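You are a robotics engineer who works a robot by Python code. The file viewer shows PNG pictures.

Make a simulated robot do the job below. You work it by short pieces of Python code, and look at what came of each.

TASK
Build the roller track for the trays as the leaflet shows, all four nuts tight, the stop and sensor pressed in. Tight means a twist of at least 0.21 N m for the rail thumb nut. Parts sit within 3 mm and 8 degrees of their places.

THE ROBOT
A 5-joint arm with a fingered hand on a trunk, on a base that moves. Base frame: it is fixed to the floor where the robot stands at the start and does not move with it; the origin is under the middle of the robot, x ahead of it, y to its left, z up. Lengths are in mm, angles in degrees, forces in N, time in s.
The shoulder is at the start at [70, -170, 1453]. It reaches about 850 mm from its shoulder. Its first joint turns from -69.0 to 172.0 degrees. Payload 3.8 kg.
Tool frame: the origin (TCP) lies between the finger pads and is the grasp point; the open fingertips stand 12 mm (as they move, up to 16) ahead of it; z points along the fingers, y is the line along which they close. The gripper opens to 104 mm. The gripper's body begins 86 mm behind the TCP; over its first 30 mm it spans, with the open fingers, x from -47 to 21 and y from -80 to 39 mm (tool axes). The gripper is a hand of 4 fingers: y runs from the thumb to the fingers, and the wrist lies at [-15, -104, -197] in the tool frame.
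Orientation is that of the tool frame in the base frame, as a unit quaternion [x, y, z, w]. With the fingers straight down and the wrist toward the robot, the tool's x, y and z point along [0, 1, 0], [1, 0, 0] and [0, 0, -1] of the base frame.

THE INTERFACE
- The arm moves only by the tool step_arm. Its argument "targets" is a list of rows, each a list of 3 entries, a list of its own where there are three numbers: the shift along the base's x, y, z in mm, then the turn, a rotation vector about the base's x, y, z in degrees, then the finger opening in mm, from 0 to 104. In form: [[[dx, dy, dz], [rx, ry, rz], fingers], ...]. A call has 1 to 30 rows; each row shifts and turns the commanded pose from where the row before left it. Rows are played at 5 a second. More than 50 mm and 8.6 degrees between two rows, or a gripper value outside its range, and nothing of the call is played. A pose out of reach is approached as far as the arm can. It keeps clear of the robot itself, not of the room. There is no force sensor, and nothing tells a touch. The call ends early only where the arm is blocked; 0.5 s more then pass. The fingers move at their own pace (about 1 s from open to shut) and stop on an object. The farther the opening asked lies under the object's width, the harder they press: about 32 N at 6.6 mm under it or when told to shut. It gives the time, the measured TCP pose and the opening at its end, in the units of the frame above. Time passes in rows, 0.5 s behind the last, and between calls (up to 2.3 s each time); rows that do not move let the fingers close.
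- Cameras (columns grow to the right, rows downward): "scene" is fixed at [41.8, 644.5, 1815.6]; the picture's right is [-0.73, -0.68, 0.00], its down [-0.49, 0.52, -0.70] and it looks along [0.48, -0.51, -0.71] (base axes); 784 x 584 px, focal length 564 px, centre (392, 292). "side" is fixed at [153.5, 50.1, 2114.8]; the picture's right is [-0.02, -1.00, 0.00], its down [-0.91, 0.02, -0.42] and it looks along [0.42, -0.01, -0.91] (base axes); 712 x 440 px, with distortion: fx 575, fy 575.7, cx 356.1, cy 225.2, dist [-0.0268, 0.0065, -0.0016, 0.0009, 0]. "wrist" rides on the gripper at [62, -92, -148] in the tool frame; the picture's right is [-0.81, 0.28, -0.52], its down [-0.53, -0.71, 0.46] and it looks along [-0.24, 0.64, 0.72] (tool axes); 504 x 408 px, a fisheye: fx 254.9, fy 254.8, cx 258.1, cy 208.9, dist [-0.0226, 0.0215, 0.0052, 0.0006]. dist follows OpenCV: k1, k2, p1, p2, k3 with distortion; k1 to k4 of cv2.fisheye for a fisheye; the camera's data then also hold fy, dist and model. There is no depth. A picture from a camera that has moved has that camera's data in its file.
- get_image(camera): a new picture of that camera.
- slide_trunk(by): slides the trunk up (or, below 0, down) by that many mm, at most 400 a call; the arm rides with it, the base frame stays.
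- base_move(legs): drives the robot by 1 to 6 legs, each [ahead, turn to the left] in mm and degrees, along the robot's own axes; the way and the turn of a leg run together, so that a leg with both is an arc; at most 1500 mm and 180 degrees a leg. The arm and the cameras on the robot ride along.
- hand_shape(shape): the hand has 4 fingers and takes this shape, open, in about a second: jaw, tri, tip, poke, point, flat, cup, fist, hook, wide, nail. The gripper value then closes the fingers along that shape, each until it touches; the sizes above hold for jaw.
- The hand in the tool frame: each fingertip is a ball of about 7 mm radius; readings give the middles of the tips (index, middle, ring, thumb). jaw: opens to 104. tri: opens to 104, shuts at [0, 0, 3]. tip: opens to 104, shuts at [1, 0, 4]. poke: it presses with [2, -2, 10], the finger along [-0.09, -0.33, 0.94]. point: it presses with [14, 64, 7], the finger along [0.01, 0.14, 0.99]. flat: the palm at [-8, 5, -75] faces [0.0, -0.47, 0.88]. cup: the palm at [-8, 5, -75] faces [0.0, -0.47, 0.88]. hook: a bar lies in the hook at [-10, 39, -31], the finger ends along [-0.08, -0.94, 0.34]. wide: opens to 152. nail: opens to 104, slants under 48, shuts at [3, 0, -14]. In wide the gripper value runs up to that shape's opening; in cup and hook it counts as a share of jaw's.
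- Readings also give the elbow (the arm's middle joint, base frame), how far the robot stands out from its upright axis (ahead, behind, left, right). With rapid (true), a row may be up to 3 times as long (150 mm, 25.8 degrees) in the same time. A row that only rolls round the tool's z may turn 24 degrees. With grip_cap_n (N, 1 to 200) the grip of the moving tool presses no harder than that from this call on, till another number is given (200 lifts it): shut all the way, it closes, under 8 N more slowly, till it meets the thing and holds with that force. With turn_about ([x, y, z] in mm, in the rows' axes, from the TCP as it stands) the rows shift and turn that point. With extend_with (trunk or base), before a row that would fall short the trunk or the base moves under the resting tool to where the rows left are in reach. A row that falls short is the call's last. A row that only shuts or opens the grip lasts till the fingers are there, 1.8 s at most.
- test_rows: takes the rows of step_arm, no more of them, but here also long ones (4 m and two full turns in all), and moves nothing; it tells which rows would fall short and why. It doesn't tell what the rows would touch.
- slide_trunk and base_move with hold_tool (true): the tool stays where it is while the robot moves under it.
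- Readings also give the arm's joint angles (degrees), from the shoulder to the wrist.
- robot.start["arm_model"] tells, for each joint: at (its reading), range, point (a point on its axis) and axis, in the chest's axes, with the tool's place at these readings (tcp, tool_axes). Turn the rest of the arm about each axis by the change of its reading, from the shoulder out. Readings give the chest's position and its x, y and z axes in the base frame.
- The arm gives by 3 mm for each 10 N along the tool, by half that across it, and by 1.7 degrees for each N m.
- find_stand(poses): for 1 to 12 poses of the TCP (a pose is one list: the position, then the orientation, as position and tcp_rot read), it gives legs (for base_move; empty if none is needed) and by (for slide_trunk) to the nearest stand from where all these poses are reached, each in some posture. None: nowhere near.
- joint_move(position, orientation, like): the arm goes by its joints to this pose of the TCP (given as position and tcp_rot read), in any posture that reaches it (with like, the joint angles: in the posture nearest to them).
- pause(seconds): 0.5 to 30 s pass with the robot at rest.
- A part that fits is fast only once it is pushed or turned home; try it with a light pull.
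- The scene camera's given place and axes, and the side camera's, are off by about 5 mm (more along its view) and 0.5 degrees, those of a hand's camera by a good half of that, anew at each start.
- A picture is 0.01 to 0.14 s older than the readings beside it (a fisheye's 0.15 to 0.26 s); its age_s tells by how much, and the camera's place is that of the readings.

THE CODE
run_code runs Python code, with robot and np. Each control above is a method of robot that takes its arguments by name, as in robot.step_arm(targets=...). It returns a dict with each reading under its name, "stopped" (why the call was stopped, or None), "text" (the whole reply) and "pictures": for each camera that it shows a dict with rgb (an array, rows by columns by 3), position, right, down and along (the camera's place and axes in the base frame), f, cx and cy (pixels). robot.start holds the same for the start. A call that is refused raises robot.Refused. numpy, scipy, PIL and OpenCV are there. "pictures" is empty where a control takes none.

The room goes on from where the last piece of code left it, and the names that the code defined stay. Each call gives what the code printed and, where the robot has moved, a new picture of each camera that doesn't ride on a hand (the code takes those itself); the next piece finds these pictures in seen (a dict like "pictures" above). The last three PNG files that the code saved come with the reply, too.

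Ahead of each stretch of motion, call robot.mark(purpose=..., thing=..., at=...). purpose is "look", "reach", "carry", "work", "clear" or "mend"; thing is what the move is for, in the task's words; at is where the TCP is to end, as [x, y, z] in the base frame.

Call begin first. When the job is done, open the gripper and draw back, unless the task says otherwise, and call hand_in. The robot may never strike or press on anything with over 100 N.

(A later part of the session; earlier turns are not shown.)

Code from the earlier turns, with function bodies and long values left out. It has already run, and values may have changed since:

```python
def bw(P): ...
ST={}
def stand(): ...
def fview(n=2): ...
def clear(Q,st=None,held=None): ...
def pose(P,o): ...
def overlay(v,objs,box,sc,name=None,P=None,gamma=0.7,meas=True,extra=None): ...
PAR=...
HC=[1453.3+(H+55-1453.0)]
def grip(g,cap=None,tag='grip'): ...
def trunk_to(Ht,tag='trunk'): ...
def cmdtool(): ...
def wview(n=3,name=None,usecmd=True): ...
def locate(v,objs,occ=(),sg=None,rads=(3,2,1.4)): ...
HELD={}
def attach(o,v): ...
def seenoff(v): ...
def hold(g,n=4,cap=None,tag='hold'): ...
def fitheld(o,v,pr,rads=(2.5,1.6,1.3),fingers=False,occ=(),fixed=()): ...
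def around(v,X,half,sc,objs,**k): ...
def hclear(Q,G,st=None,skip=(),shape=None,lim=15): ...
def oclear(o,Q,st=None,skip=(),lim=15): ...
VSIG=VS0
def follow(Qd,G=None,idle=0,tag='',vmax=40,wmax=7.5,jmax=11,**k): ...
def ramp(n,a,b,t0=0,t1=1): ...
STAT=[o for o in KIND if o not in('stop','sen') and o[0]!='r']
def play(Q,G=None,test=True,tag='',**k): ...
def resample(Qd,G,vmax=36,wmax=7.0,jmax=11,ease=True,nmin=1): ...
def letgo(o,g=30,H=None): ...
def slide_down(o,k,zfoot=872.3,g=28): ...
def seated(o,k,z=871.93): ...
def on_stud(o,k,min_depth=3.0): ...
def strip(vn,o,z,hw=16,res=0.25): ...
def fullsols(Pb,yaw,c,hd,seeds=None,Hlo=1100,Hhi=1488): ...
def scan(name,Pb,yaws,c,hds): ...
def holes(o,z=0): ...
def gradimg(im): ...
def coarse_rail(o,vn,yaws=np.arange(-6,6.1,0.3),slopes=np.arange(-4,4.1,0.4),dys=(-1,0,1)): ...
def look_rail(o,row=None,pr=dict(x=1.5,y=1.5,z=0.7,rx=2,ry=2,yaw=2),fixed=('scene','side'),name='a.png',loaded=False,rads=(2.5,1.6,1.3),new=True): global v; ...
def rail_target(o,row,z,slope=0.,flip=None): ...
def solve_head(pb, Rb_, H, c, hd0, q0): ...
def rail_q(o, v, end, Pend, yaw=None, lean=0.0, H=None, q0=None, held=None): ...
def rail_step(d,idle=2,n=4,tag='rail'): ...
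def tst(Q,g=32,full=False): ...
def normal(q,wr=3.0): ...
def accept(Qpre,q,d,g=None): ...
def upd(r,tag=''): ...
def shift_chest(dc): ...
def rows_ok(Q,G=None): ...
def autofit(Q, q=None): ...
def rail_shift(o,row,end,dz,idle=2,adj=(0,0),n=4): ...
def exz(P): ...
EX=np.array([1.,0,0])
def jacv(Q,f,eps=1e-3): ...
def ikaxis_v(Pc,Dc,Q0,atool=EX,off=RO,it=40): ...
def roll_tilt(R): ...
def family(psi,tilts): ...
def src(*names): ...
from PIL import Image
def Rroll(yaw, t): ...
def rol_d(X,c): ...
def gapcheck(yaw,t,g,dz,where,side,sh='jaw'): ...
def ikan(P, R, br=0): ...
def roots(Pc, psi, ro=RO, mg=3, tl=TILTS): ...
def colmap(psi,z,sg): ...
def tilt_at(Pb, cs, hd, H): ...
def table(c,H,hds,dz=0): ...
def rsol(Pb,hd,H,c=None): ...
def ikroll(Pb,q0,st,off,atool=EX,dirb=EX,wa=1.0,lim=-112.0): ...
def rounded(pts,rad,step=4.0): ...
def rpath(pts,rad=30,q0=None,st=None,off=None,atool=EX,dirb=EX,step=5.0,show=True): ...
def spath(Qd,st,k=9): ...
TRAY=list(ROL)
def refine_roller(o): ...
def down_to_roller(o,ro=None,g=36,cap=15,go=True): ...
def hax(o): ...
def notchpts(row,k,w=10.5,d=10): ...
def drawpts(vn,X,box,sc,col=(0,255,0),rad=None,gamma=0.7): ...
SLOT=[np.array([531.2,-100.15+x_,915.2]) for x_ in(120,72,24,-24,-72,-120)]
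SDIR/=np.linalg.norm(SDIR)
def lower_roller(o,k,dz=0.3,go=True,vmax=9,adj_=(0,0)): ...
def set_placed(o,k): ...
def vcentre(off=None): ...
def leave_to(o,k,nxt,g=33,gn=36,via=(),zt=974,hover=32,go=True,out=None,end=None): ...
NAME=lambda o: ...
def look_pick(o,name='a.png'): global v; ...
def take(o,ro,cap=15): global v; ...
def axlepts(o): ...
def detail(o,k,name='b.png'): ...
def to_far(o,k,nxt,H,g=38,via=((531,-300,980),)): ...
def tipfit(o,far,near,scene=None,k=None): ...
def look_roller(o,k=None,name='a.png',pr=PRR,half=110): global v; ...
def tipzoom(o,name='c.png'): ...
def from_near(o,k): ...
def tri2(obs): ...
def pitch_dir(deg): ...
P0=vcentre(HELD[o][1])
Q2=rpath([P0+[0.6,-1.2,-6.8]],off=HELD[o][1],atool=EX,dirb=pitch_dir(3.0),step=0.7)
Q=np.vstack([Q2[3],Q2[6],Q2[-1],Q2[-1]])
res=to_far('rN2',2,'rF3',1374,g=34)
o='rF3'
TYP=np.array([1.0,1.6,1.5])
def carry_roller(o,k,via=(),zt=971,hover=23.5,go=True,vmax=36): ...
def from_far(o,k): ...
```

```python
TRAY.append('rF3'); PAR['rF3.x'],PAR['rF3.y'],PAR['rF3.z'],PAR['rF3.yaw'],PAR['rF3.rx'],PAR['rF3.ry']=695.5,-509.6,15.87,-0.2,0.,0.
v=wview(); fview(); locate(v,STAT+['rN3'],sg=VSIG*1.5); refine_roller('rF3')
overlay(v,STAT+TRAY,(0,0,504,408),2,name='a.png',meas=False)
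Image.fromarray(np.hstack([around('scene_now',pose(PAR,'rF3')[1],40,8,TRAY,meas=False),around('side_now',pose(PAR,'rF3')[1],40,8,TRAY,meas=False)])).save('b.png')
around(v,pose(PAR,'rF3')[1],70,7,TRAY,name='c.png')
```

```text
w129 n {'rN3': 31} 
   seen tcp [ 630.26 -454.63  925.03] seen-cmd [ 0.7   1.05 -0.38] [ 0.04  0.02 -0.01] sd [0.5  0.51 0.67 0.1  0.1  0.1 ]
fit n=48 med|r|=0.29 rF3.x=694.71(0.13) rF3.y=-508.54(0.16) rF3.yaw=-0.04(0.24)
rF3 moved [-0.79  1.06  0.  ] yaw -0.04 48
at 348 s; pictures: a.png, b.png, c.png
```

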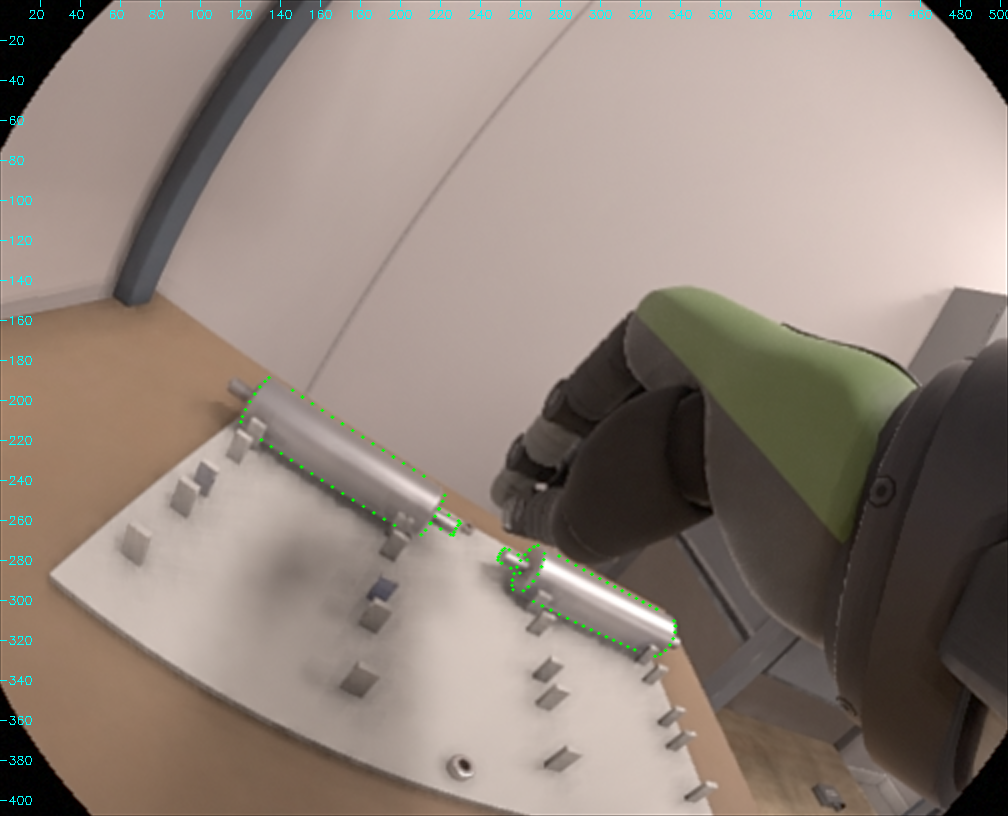

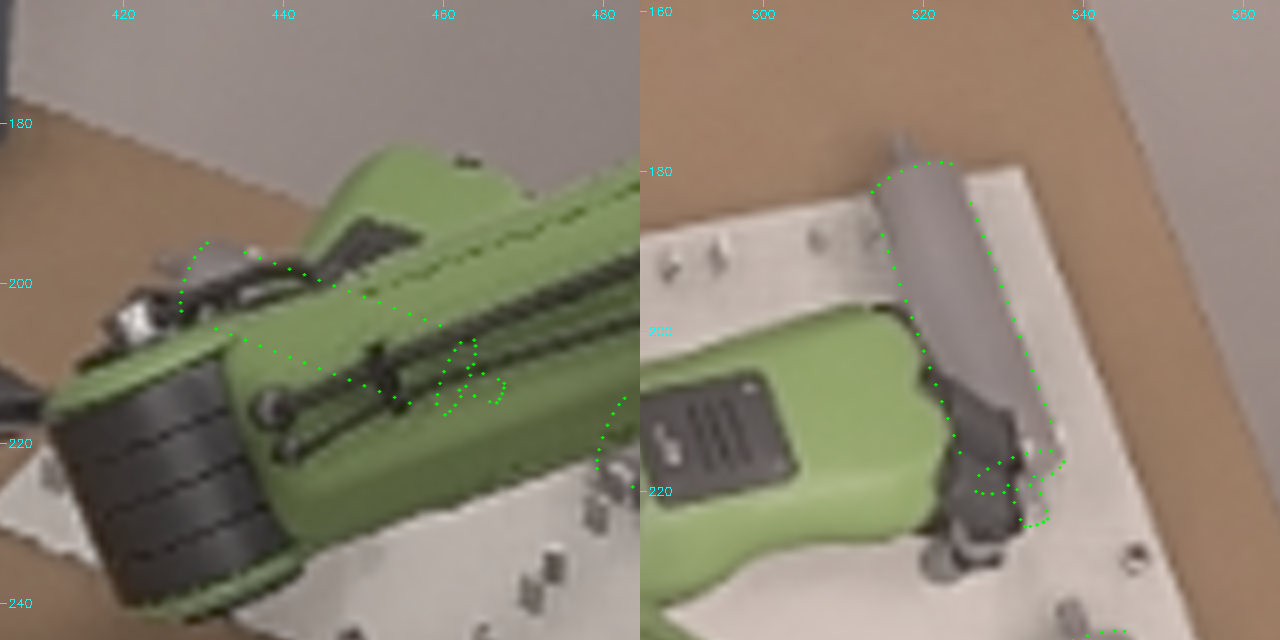

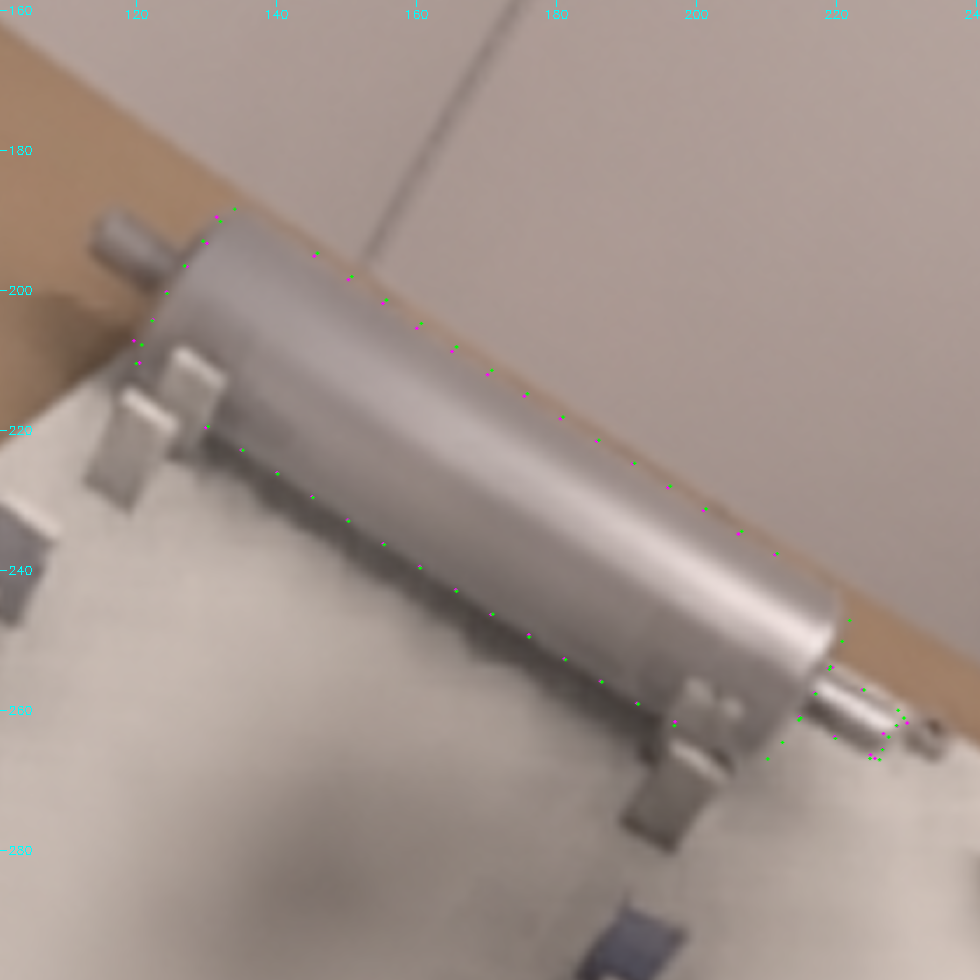

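```python
robot.mark(purpose='mend',thing='grey roller',at=bw(pose(PAR,'rF3')[1]+[3,2,4]).round(0).tolist())
PAR['rF3.y']=-509.5; PAR['rF3.x']=695.0
T_=pose(PAR,'rF3')[1]
Qd=rpath([T_+[-22,8,42],T_+[0,0,30]]); G=ramp(len(Qd),0,36,0,0.5); print(hclear(Qd,G,lim=15))
Q,G_=resample(Qd,G,vmax=26); print(len(Q),rows_ok(Q,G_)); follow(Qd,G,idle=2,tag='hover',vmax=26); print(ST['fingertips'])
print(look_pick('rF3'))
down_to_roller('rF3',ro=np.array([-3,0,3.8]),g=34,go=False);
```

```text
path 18 miss 0.00 axis 0.0 end 0.00 q end [ -2.6  56.   39.1 -71.2 112. ] tilt 26.3
{'rF3': 9.3}
6 every row is in reach
t 349.7 stand [  92.8   34.5   38.2 1374. ] tcp [ 698.5 -504.5  912.9] yaw -89.9 grip 35.1 | r-c [0.5 2.8 0.6] dq [-0.7 -0.1  1.  -0.1  0.8] flex 0.0
[[6.1, 24.7, 4.0], [-10.5, 24.9, 4.0], [-26.6, 24.8, -0.2], [0.4, -25.8, 3.7]]
w130 n {'rN3': 57, 'rF3': 41} 
   seen tcp [ 698.56 -508.06  910.45] seen-cmd [ 0.56 -0.78 -1.84] [ 0.04 -0.03  0.09] sd [0.28 0.24 0.26 0.07 0.07 0.04]
fit n=37 med|r|=0.16 rF3.x=694.96(0.09) rF3.y=-509.45(0.14) rF3.yaw=-0.19(0.21)
rF3 moved [-0.04  0.05  0.  ] yaw -0.19 37
True
path 10 miss 0.00 axis 0.0 end 0.00 q end [  5.4  53.9  26.4 -61.5 107.8] tilt 20.7
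{'rF3': 0.9, 'bench': -0.4}
5 every row is in reach
at 350 s; pictures: scene, side, a.png
```

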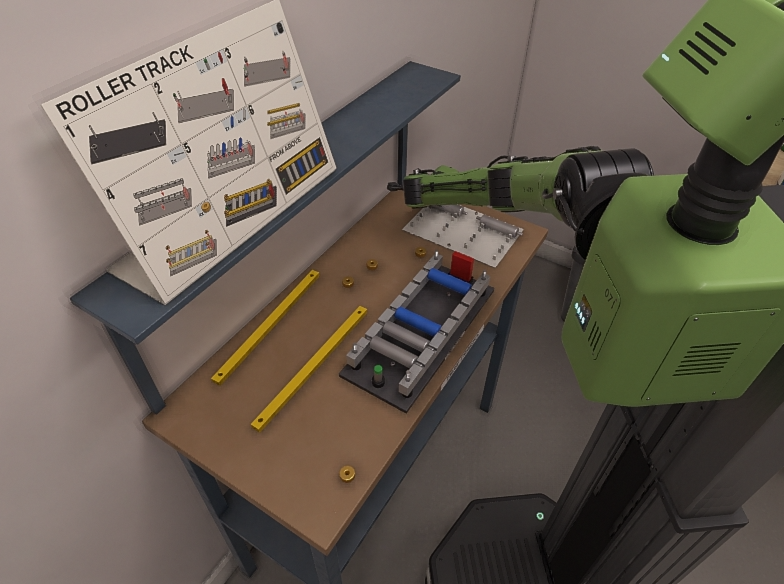

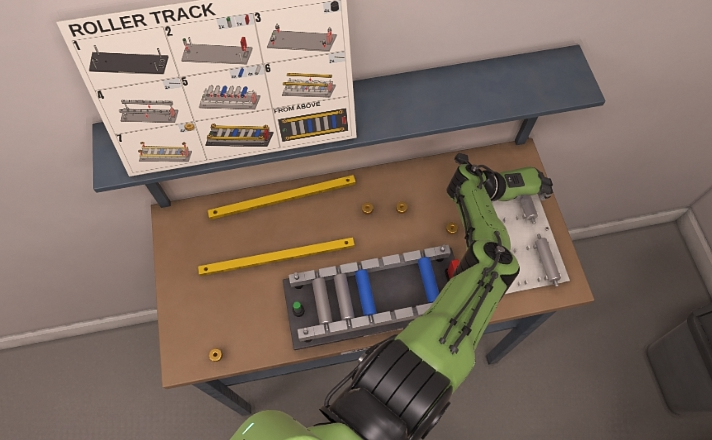

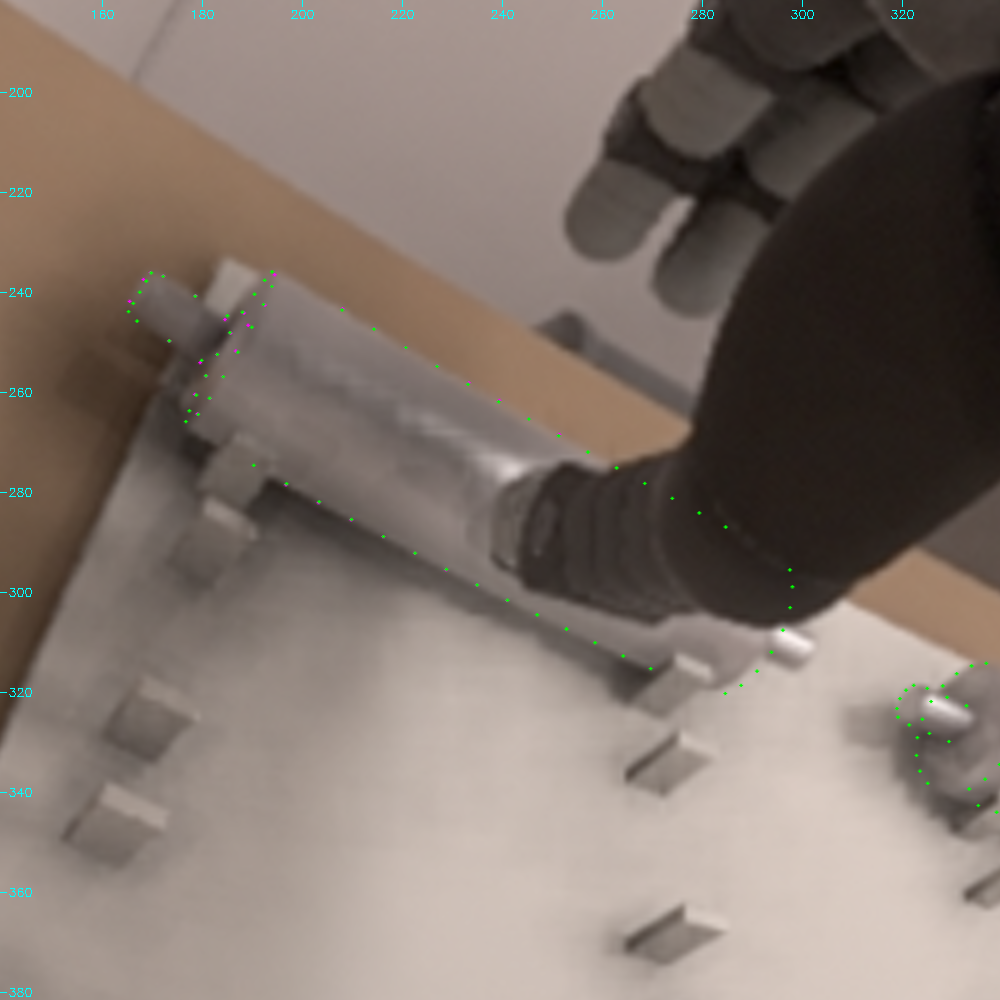

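```python
def take2(o,ro,dp,g=35,cap=15):
    global v
    Ro,to=pose(PAR,o); ax=Ro[:,0]*np.sign(Ro[0,0])
    Qd=rpath([to-np.array(dp)],off=np.array(ro,float),dirb=ax,step=3); Q,G=resample(Qd,np.full(len(Qd),g),vmax=12); G[-1]=g-3; Q=np.vstack([Q,Q[-1:]]); G=np.r_[G,g-8]
    ok=rows_ok(Q,G); print(len(Q),ok); assert ok.startswith('every')
    play(Q,G,tag='down to '+o,grip_cap_n=cap); grip(0,cap); hold(0,1); print('cmd',cmdtool()[0].round(1))
    TRAY.remove(o); v=wview(); locate(v,STAT+TRAY,occ=(o,)); fitheld(o,v,dict(x=1,y=1,z=0.3,yaw=0.5,ry=0.3),fingers=True); attach(o,v)
    around(v,pose(PAR,o)[1],100,5,[o]+TRAY,name='a.png'); tipzoom(o)
take2('rF3',[-3,0,3.8],[0.5,-0.4,-0.5])
```

```text
path 11 miss 0.00 axis 0.0 end 0.00 q end [  5.9  53.9  25.6 -60.7 107.5] tilt 20.4
5 every row is in reach
t 351.8 stand [  92.8   34.5   38.2 1374. ] tcp [ 698.7 -506.4  883.2] yaw -90.2 grip 26.4 | r-c [1.2 1.3 1.3] dq [-0.6 -0.2  0.7  0.   0.8] flex -0.0
t 352.6 stand [  92.8   34.5   38.2 1374. ] tcp [ 698.7 -506.6  883.2] yaw -90.2 grip 26.2 | r-c [1.2 1.1 1.3] dq [-0.6 -0.2  0.8 -0.1  0.8] flex -0.0
tips [[5.1, 18.7, 2.9], [-10.6, 19.8, 3.0], [-27.5, 18.9, -0.4], [-0.9, -18.6, 1.3]]
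t 352.9 stand [  92.8   34.5   38.2 1374. ] tcp [ 698.7 -506.5  883.3] yaw -90.2 grip 25.7 | r-c [1.2 1.2 1.4] dq [-0.6 -0.2  0.8 -0.1  0.8] flex -0.0
tips [[6.1, 18.4, 3.4], [-10.7, 20.4, 4.5], [-27.5, 18.9, -0.4], [-0.9, -18.6, 1.3]]
cmd [ 697.5 -507.7  881.9]
w131 n {'rN3': 43} 
   seen tcp [ 698.94 -507.83  880.06] seen-cmd [ 1.47 -0.1  -1.81] [ 0.05 -0.11  0.05] sd [0.36 0.36 0.55 0.07 0.07 0.07]
fit n=26 med|r|=0.18 rF3.x=695.18(0.10) rF3.y=-509.13(0.39) rF3.z=15.94(0.28) rF3.yaw=-0.66(0.28) rF3.ry=-0.08(0.22)
held rF3 origin in tool [-3.76  0.47  2.5 ] axis z in tool [  0.03  19.93 -53.72] x-axis angle 0.48
at 353 s; pictures: scene, side, a.png, c.png
```

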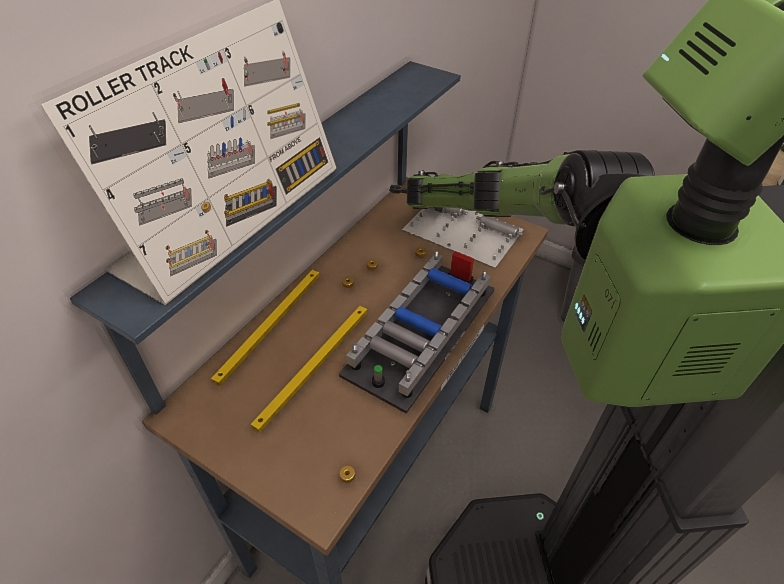

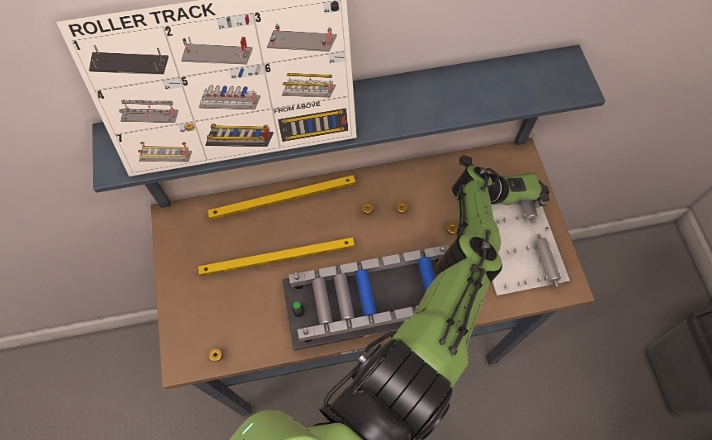

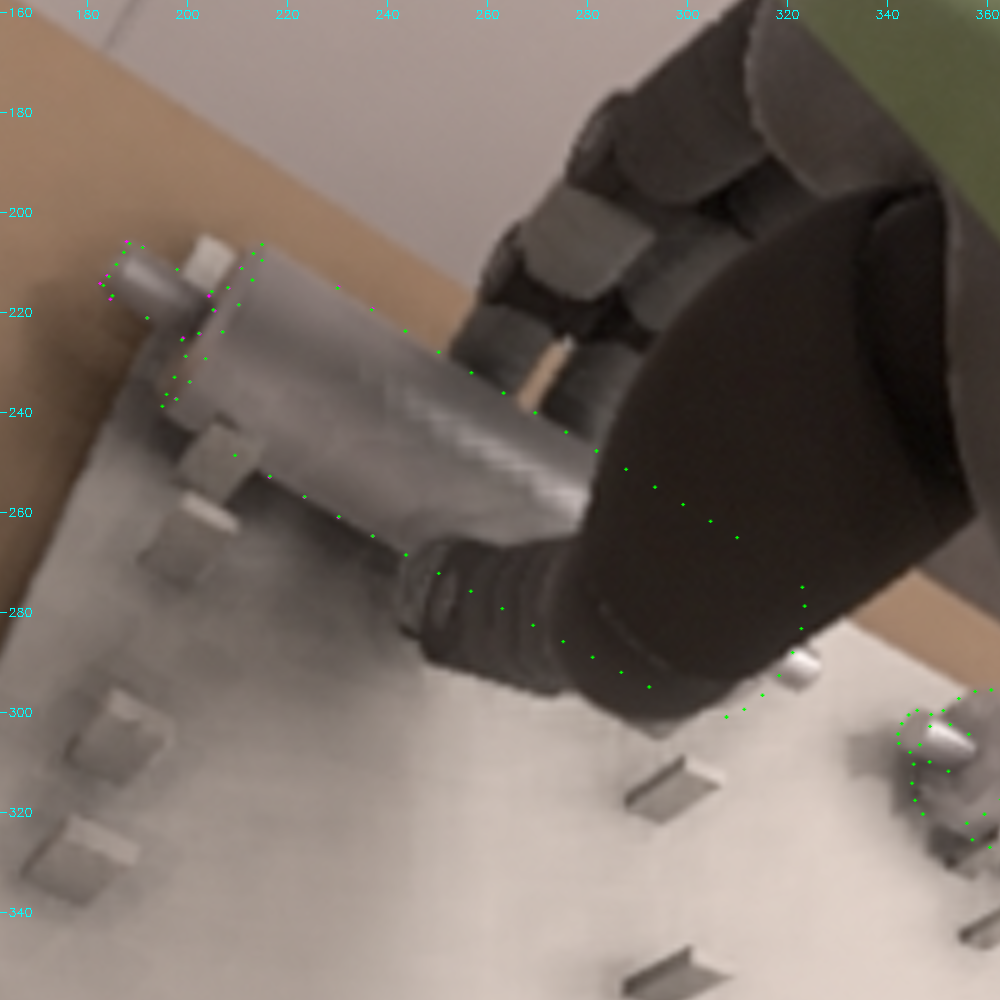

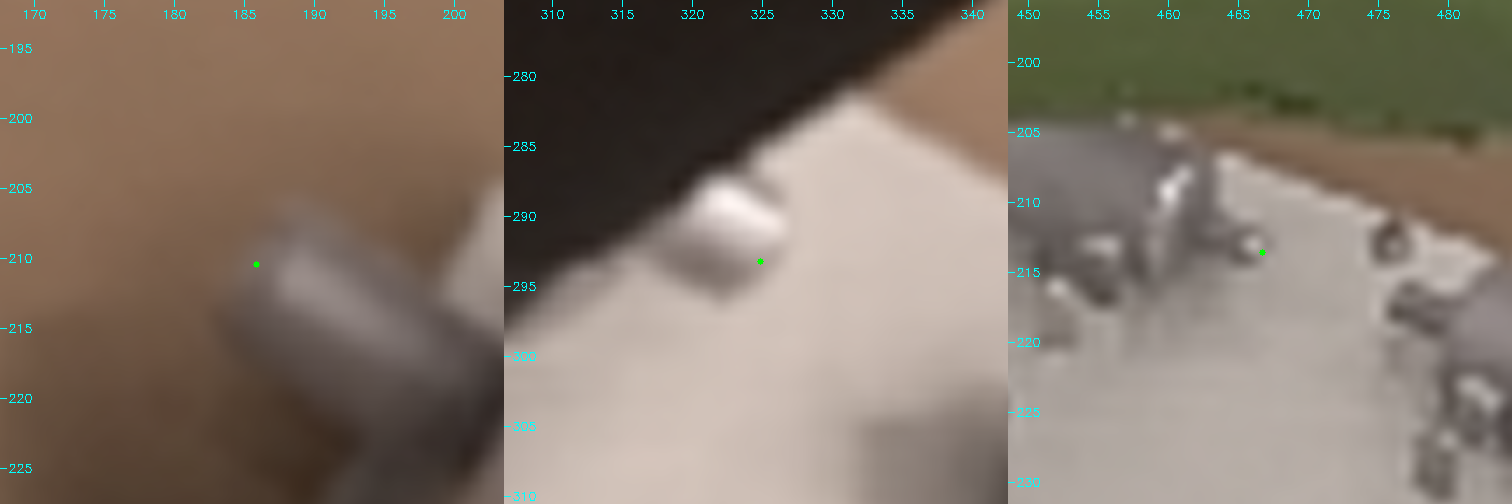

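```python
HELD[o]=(HELD[o][0],HELD[o][1]+[0,0,0.8]) if isinstance(HELD[o],tuple) else [HELD[o][0],HELD[o][1]+[0,0,0.8]]
if from_far(o,3) is True:
    print(ST['fingertips']); look_roller(o,3,half=120); detail(o,3); tipzoom(o)
```

```text
path 39 miss 0.00 axis 0.0 end 0.00 q end [-24.1  56.   71.  -95.3 127.5] tilt 35.7
{'shelf': 52} {}
t 354.9 stand [  92.8   34.5   38.2 1374. ] tcp [ 627.7 -455.8  922.9] yaw -89.6 grip 24.9 | r-c [-1.1  1.1  0.5] dq [-0.5 -0.1  0.6 -0.1  0.8] flex 0.1
[[6.1, 18.4, 3.4], [-10.7, 20.4, 4.5], [-27.4, 19.1, -0.9], [-0.9, -18.6, 1.3]]
t 356.8 stand [  92.9   34.5   38.2 1485.9] tcp [ 628.3 -456.1 1036.4] yaw -89.4 grip 24.4 | r-c [-0.4  0.9  2.1] dq [-0.5  0.1  0.7 -0.4  0.7] flex -0.1
path 78 miss 0.23 axis 4.1 end 0.00 q end [ -16.    27.7  103.1 -109.8  130. ] tilt -1.5
{'shelf': 52} hand {} roller {'g1': 5.5, 'g2': 5.2}
14 every row is in reach
t 360.7 stand [  93.    34.5   38.2 1485.9] tcp [ 533.  -125.2  943.8] yaw -89.6 grip 24.5 | r-c [-1.   0.1  2.5] dq [-0.3 -0.1  0.7 -0.   0.6] flex 0.0
[[6.1, 18.4, 3.4], [-10.7, 20.4, 4.5], [-27.4, 17.9, 0.3], [-0.9, -18.6, 1.3]]
w132 n {'plate': 26, 'scR': 6, 'stFR': 12, 'n2': 38, 'n3': 29, 'n4': 27, 'y1': 36, 'stop': 18, 'g1': 53, 'g2': 11, 'rF1': 23, 'rF2': 36, 'rN2': 42, 'rN3': 46} 
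   seen tcp [ 534.74 -123.11  942.18] seen-cmd [0.79 2.22 0.86] [ 0.1  -0.97 -0.16] sd [0.14 0.14 0.08 0.03 0.03 0.03]
fit n=26 med|r|=0.58 rF3.x=530.97(0.12) rF3.y=-123.64(0.38) rF3.z=76.90(0.61) rF3.yaw=1.47(0.39) rF3.ry=-0.18(0.38)
held rF3 origin in tool [-3.83  0.59  3.25] axis z in tool [  0.69  19.93 -53.71] x-axis angle -0.90
   moved in hand [-0.07 -0.13  0.04] axis yaw 1.33 slope 0.72 in tool [-3.8  0.6  3.3] give 2.5
   roller - slot [-0.23  0.51 22.84] ends [-0.3  1.9 23.6] [-0.2 -0.9 22.1]
   model tips [[184.6 212.7]] [[324.7 291.6]] [[456.1 312.1]]
at 361 s; pictures: scene, side, a.png, b.png, c.png
```

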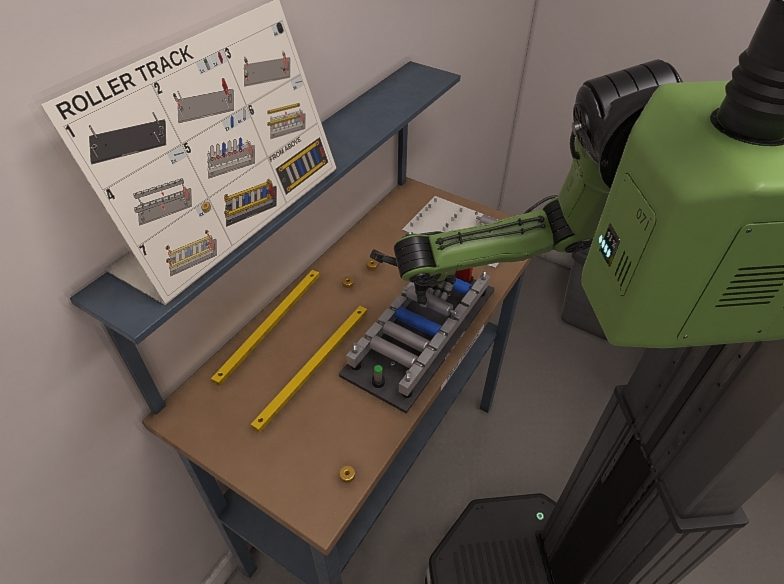

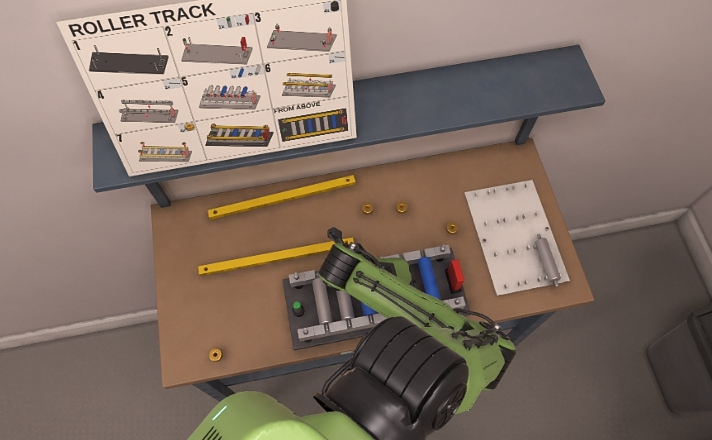

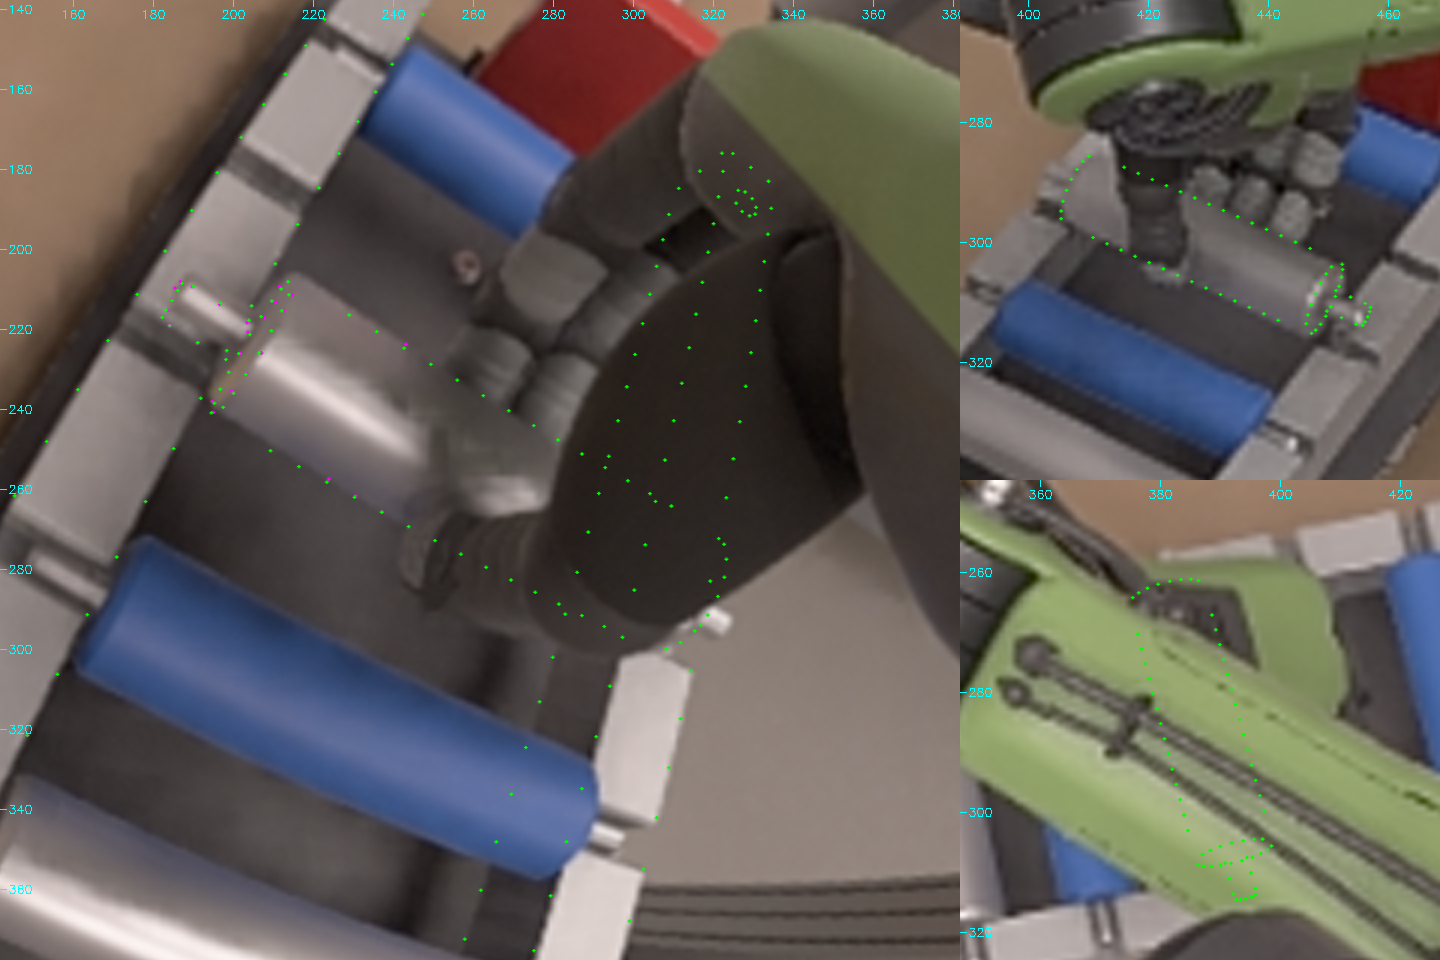

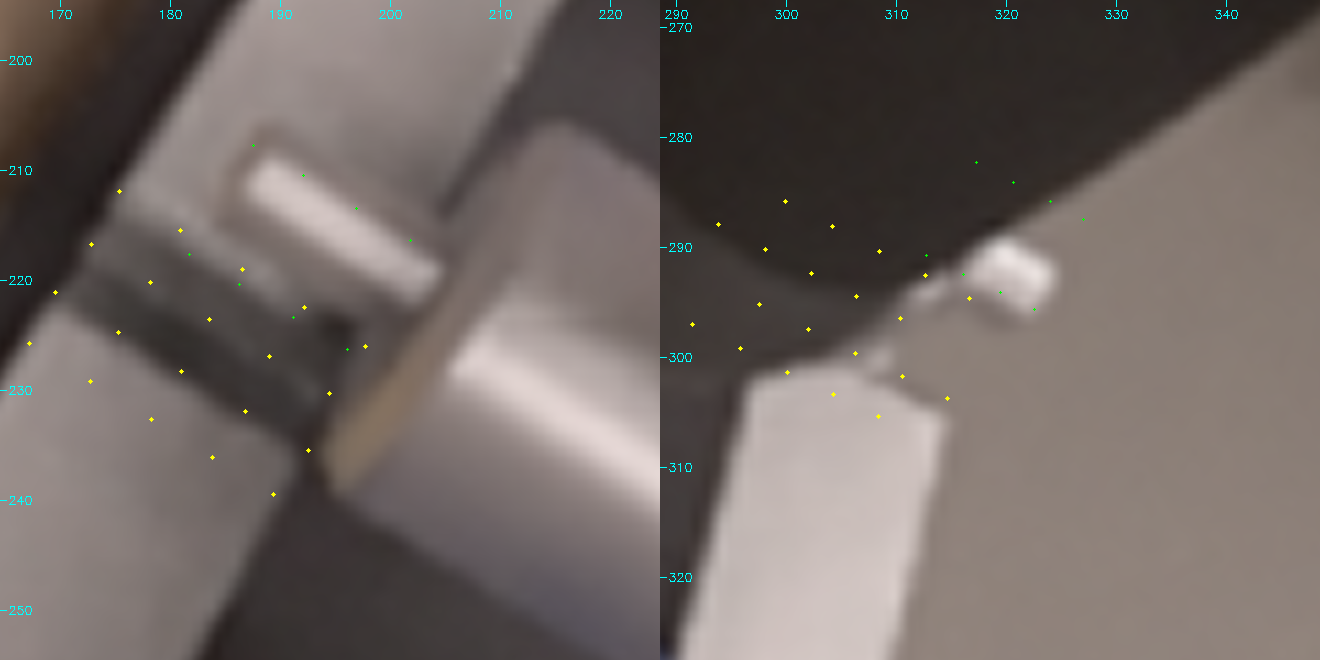

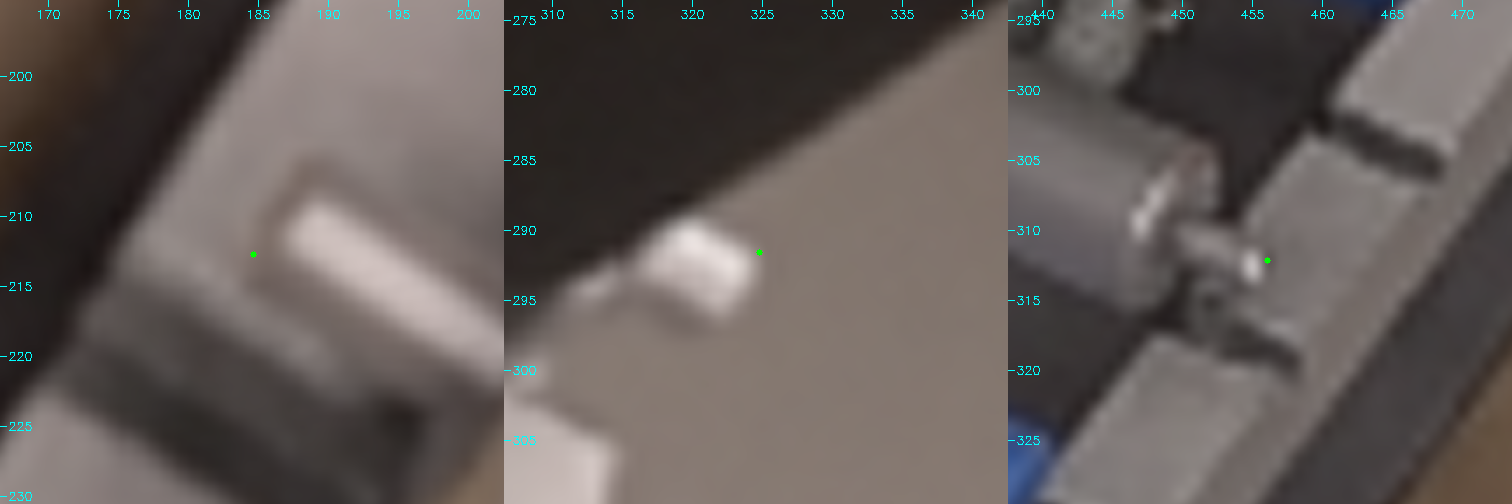

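```python
tipfit(o,(185.3,210.5),(322.7,294.2),(455.3,312.6),3)
def lower_roller(o,k,dz=0.3,go=True,vmax=8,adj_=(-0.8,0)):
    dp,dR=seenoff(v); S=SLOT[k]+np.r_[adj_,dz]-dp; z0=pose(PAR,o)[1][2]-dp[2]; dirb=dR.T@SDIR
    Q1=rpath([np.r_[S[:2],z0-2.5]],off=HELD[o][1],atool=hax(o),dirb=dirb,step=0.4)
    Qd=rpath([S],q0=Q1[-1],off=HELD[o][1],atool=hax(o),dirb=dirb,step=1.0)
    print(hclear(Qd,24,stand()+np.r_[dp[:2],0,dp[2]],skip=(o,),lim=8)); n=len(Qd)-1
    Q=np.vstack([Q1[-1],Qd[int(n*0.12)],Qd[int(n*0.35)],Qd[int(n*0.62)],Qd[int(n*0.87)],Qd[-1],Qd[-1]]); ok=rows_ok(Q); print(len(Q),ok)
    if go and ok.startswith('every'): play(Q,0,tag='lower '+o); return True
    return Qd
if lower_roller(o,3,dz=1.0) is True:
    print(ST['fingertips']); look_roller(o,3,half=96); detail(o,3)
```

```text
res [-0.1 -0.1  0.3 -0.2  0.2 -0.4  0.4  0.3  0.   0.7]
held rF3 origin in tool [-3.42  0.22  3.71] axis z in tool [ -0.41  -1.58 -57.28] x-axis angle 0.74
   yaw -0.3 slope 1.5 ends [ 0.2  0.5 24. ] [ 0.2  1.3 20.8]
path 8 miss 0.00 axis 0.0 end 0.00 q end [ -15.1   27.4  101.8 -110.4  128.7] tilt -0.9
path 19 miss 0.00 axis 0.0 end 0.00 q end [ -15.    26.5   98.3 -106.3  128.8] tilt -2.1
{'rN2': 0.9}
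7 every row is in reach
t 362.2 stand [  93.    34.5   38.2 1485.9] tcp [ 531.4 -124.7  922. ] yaw -89.7 grip 24.1 | r-c [-1.7  1.5  2.2] dq [-0.2 -0.1  0.4 -0.1  0.5] flex -0.2
[[6.7, 18.6, 4.1], [-12.2, 19.2, 3.1], [-27.4, 17.9, 0.3], [-0.9, -18.6, 1.3]]
w133 n {'plate': 26, 'scR': 3, 'stFR': 15, 'n2': 40, 'n3': 36, 'n4': 32, 'y1': 32, 'stop': 25, 'g1': 52, 'g2': 10, 'rF1': 16, 'rF2': 33, 'rN2': 35, 'rN3': 49} 
   seen tcp [ 533.65 -123.37  922.99] seen-cmd [0.53 2.88 3.21] [ 0.04 -0.85 -0.1 ] sd [0.12 0.11 0.07 0.03 0.03 0.02]
fit n=33 med|r|=0.24 rF3.x=530.16(0.10) rF3.y=-123.28(0.31) rF3.z=57.61(0.55) rF3.yaw=-0.12(0.32) rF3.ry=-1.13(0.40)
held rF3 origin in tool [-3.46  0.01  3.47] axis z in tool [ -1.66  -1.59 -57.25] x-axis angle 0.59
   moved in hand [-0.04  0.2   0.25] axis yaw -0.12 slope 1.13 in tool [-3.5  0.   3.5] give 2.2
   roller - slot [-1.04  0.87  3.55] ends [-1.1  0.7  4.8] [-1.   1.   2.3]
   model tips [[185.8 209.8]] [[321.9 294.4]] [[455.1 319.1]]
at 362 s; pictures: scene, side, a.png, b.png
```

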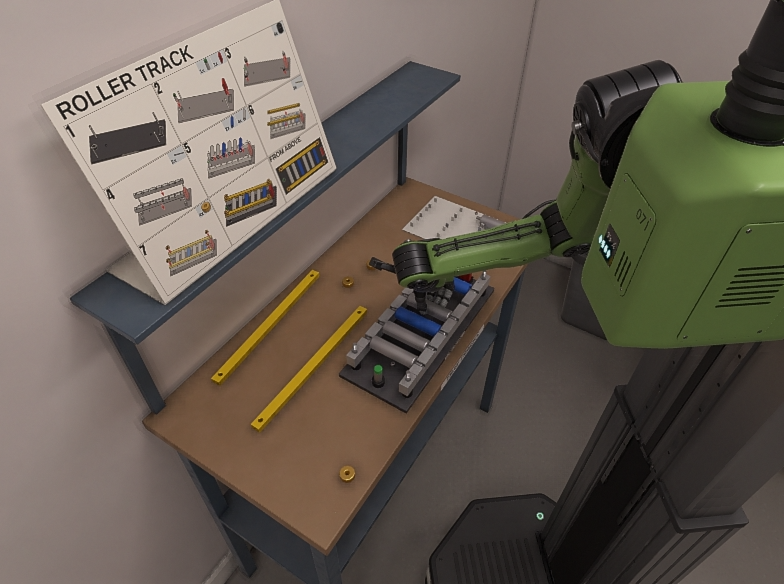

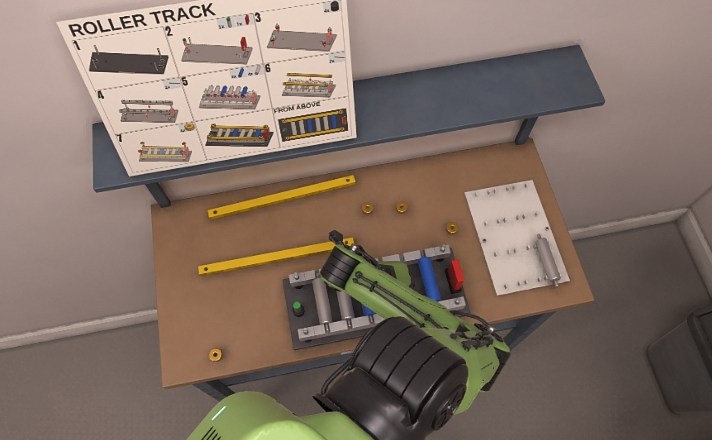

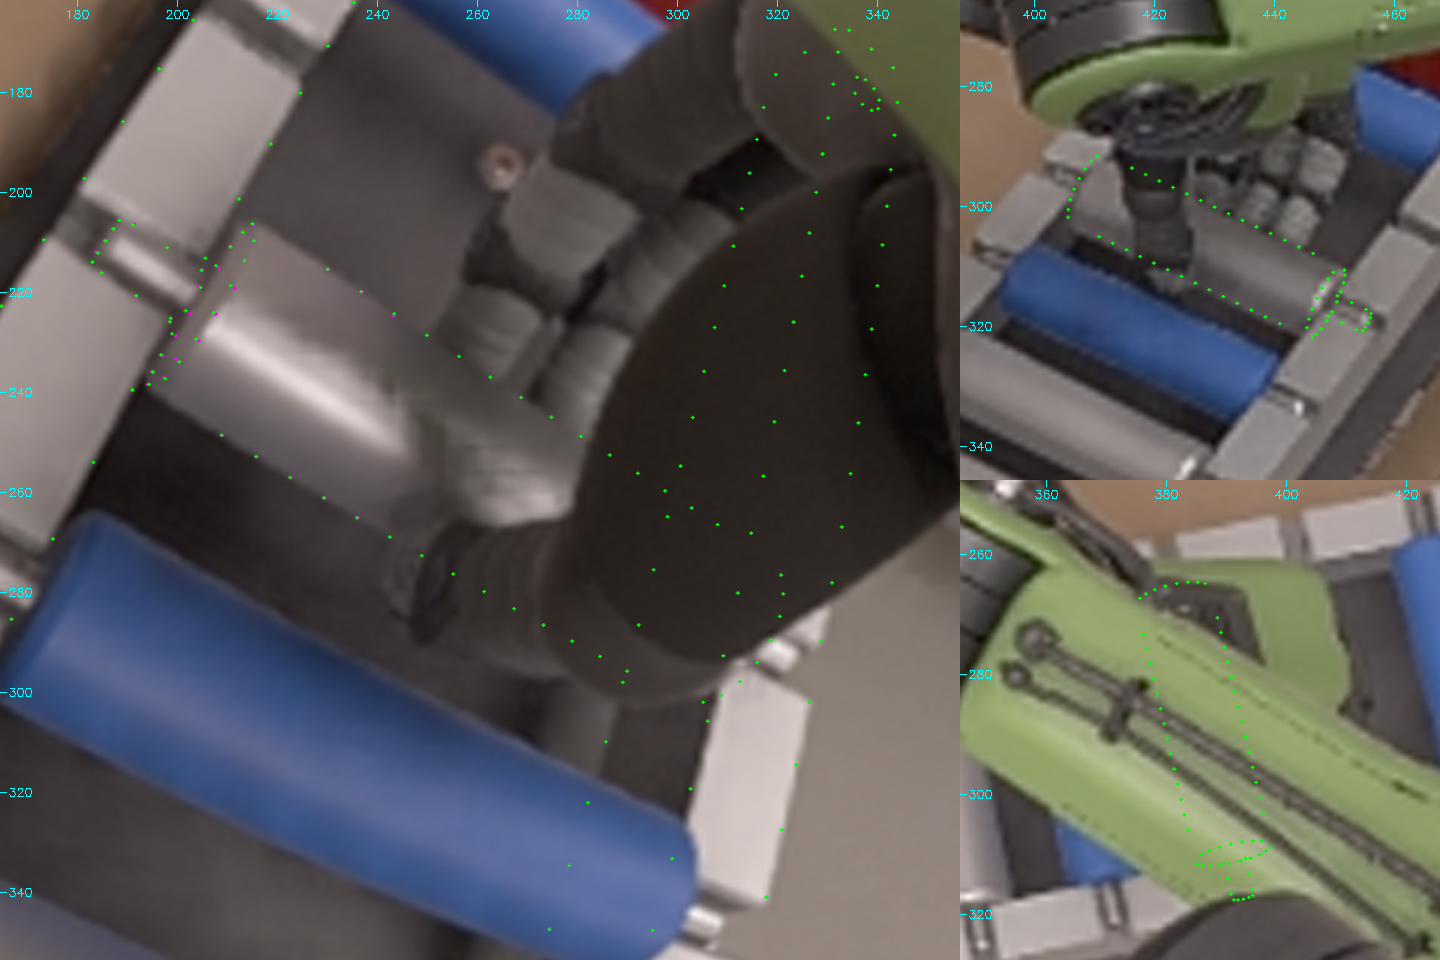

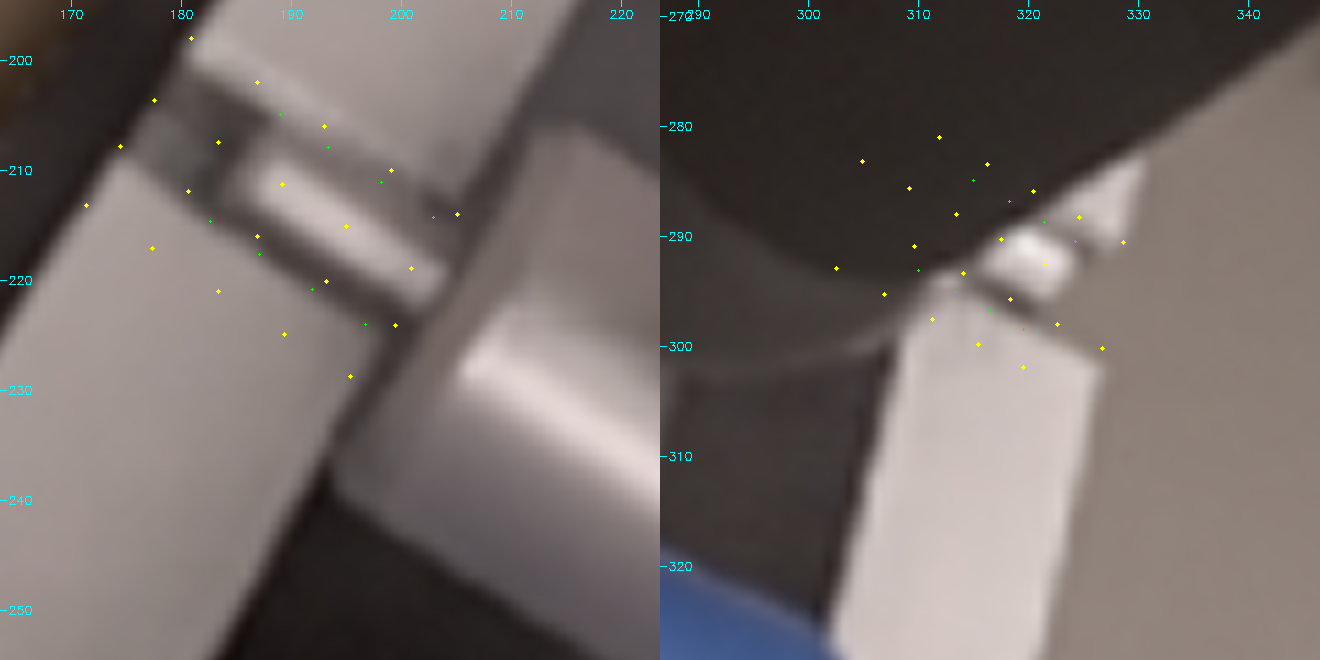

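```python
if leave_to('rF3',3,'rN3',g=31,gn=35,via=((531,-280,978),),zt=972,hover=30) is True:
    STAT.append('rF3'); print(look_pick('rN3'))
    Image.fromarray(np.hstack([around('scene_now',SLOT[3],50,7,['rF3','rF2','rN2'],meas=False),around('side_now',SLOT[3],50,7,['rF3','rF2','rN2'],meas=False)])).save('b.png')
```

```text
path 97 miss 0.28 axis 5.1 end 0.00 q end [-27.1  46.   53.1 -68.7 133.4] tilt 24.8
{'bench': 80} first {'rF3': -0.8, 'rN2': -0.3} rest {'rN3': 9.7}
15 every row is in reach
t 363.3 stand [  93.    34.5   38.2 1485.9] tcp [ 531.5 -125.2  922.5] yaw -89.7 grip 28.2 | r-c [-1.7  1.   2.7] dq [-0.2 -0.1  0.5 -0.2  0.5] flex -0.1
tips [[7.3, 21.7, 4.7], [-11.8, 21.3, 3.7], [-27.5, 20.8, 0.2], [0.1, -20.9, 2.7]]
t 367.7 stand [  93.    34.5   38.2 1485.9] tcp [ 537.9 -505.3  913.5] yaw -90.4 grip 34.4 | r-c [-1.3  2.1  1.2] dq [-0.7  0.1  1.3 -0.6  1. ] flex 0.0
w134 n {'rN3': 38} 
   seen tcp [ 539.42 -507.41  911.2 ] seen-cmd [ 0.27  0.03 -1.11] [ 0.03 -0.03  0.  ] sd [0.31 0.28 0.55 0.07 0.07 0.07]
fit n=38 med|r|=0.19 rN3.x=536.15(0.09) rN3.y=-509.55(0.15) rN3.yaw=0.48(0.21)
rN3 moved [-0.01 -0.01  0.  ] yaw 0.48 38
True
at 368 s; pictures: scene, side, a.png, b.png
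```

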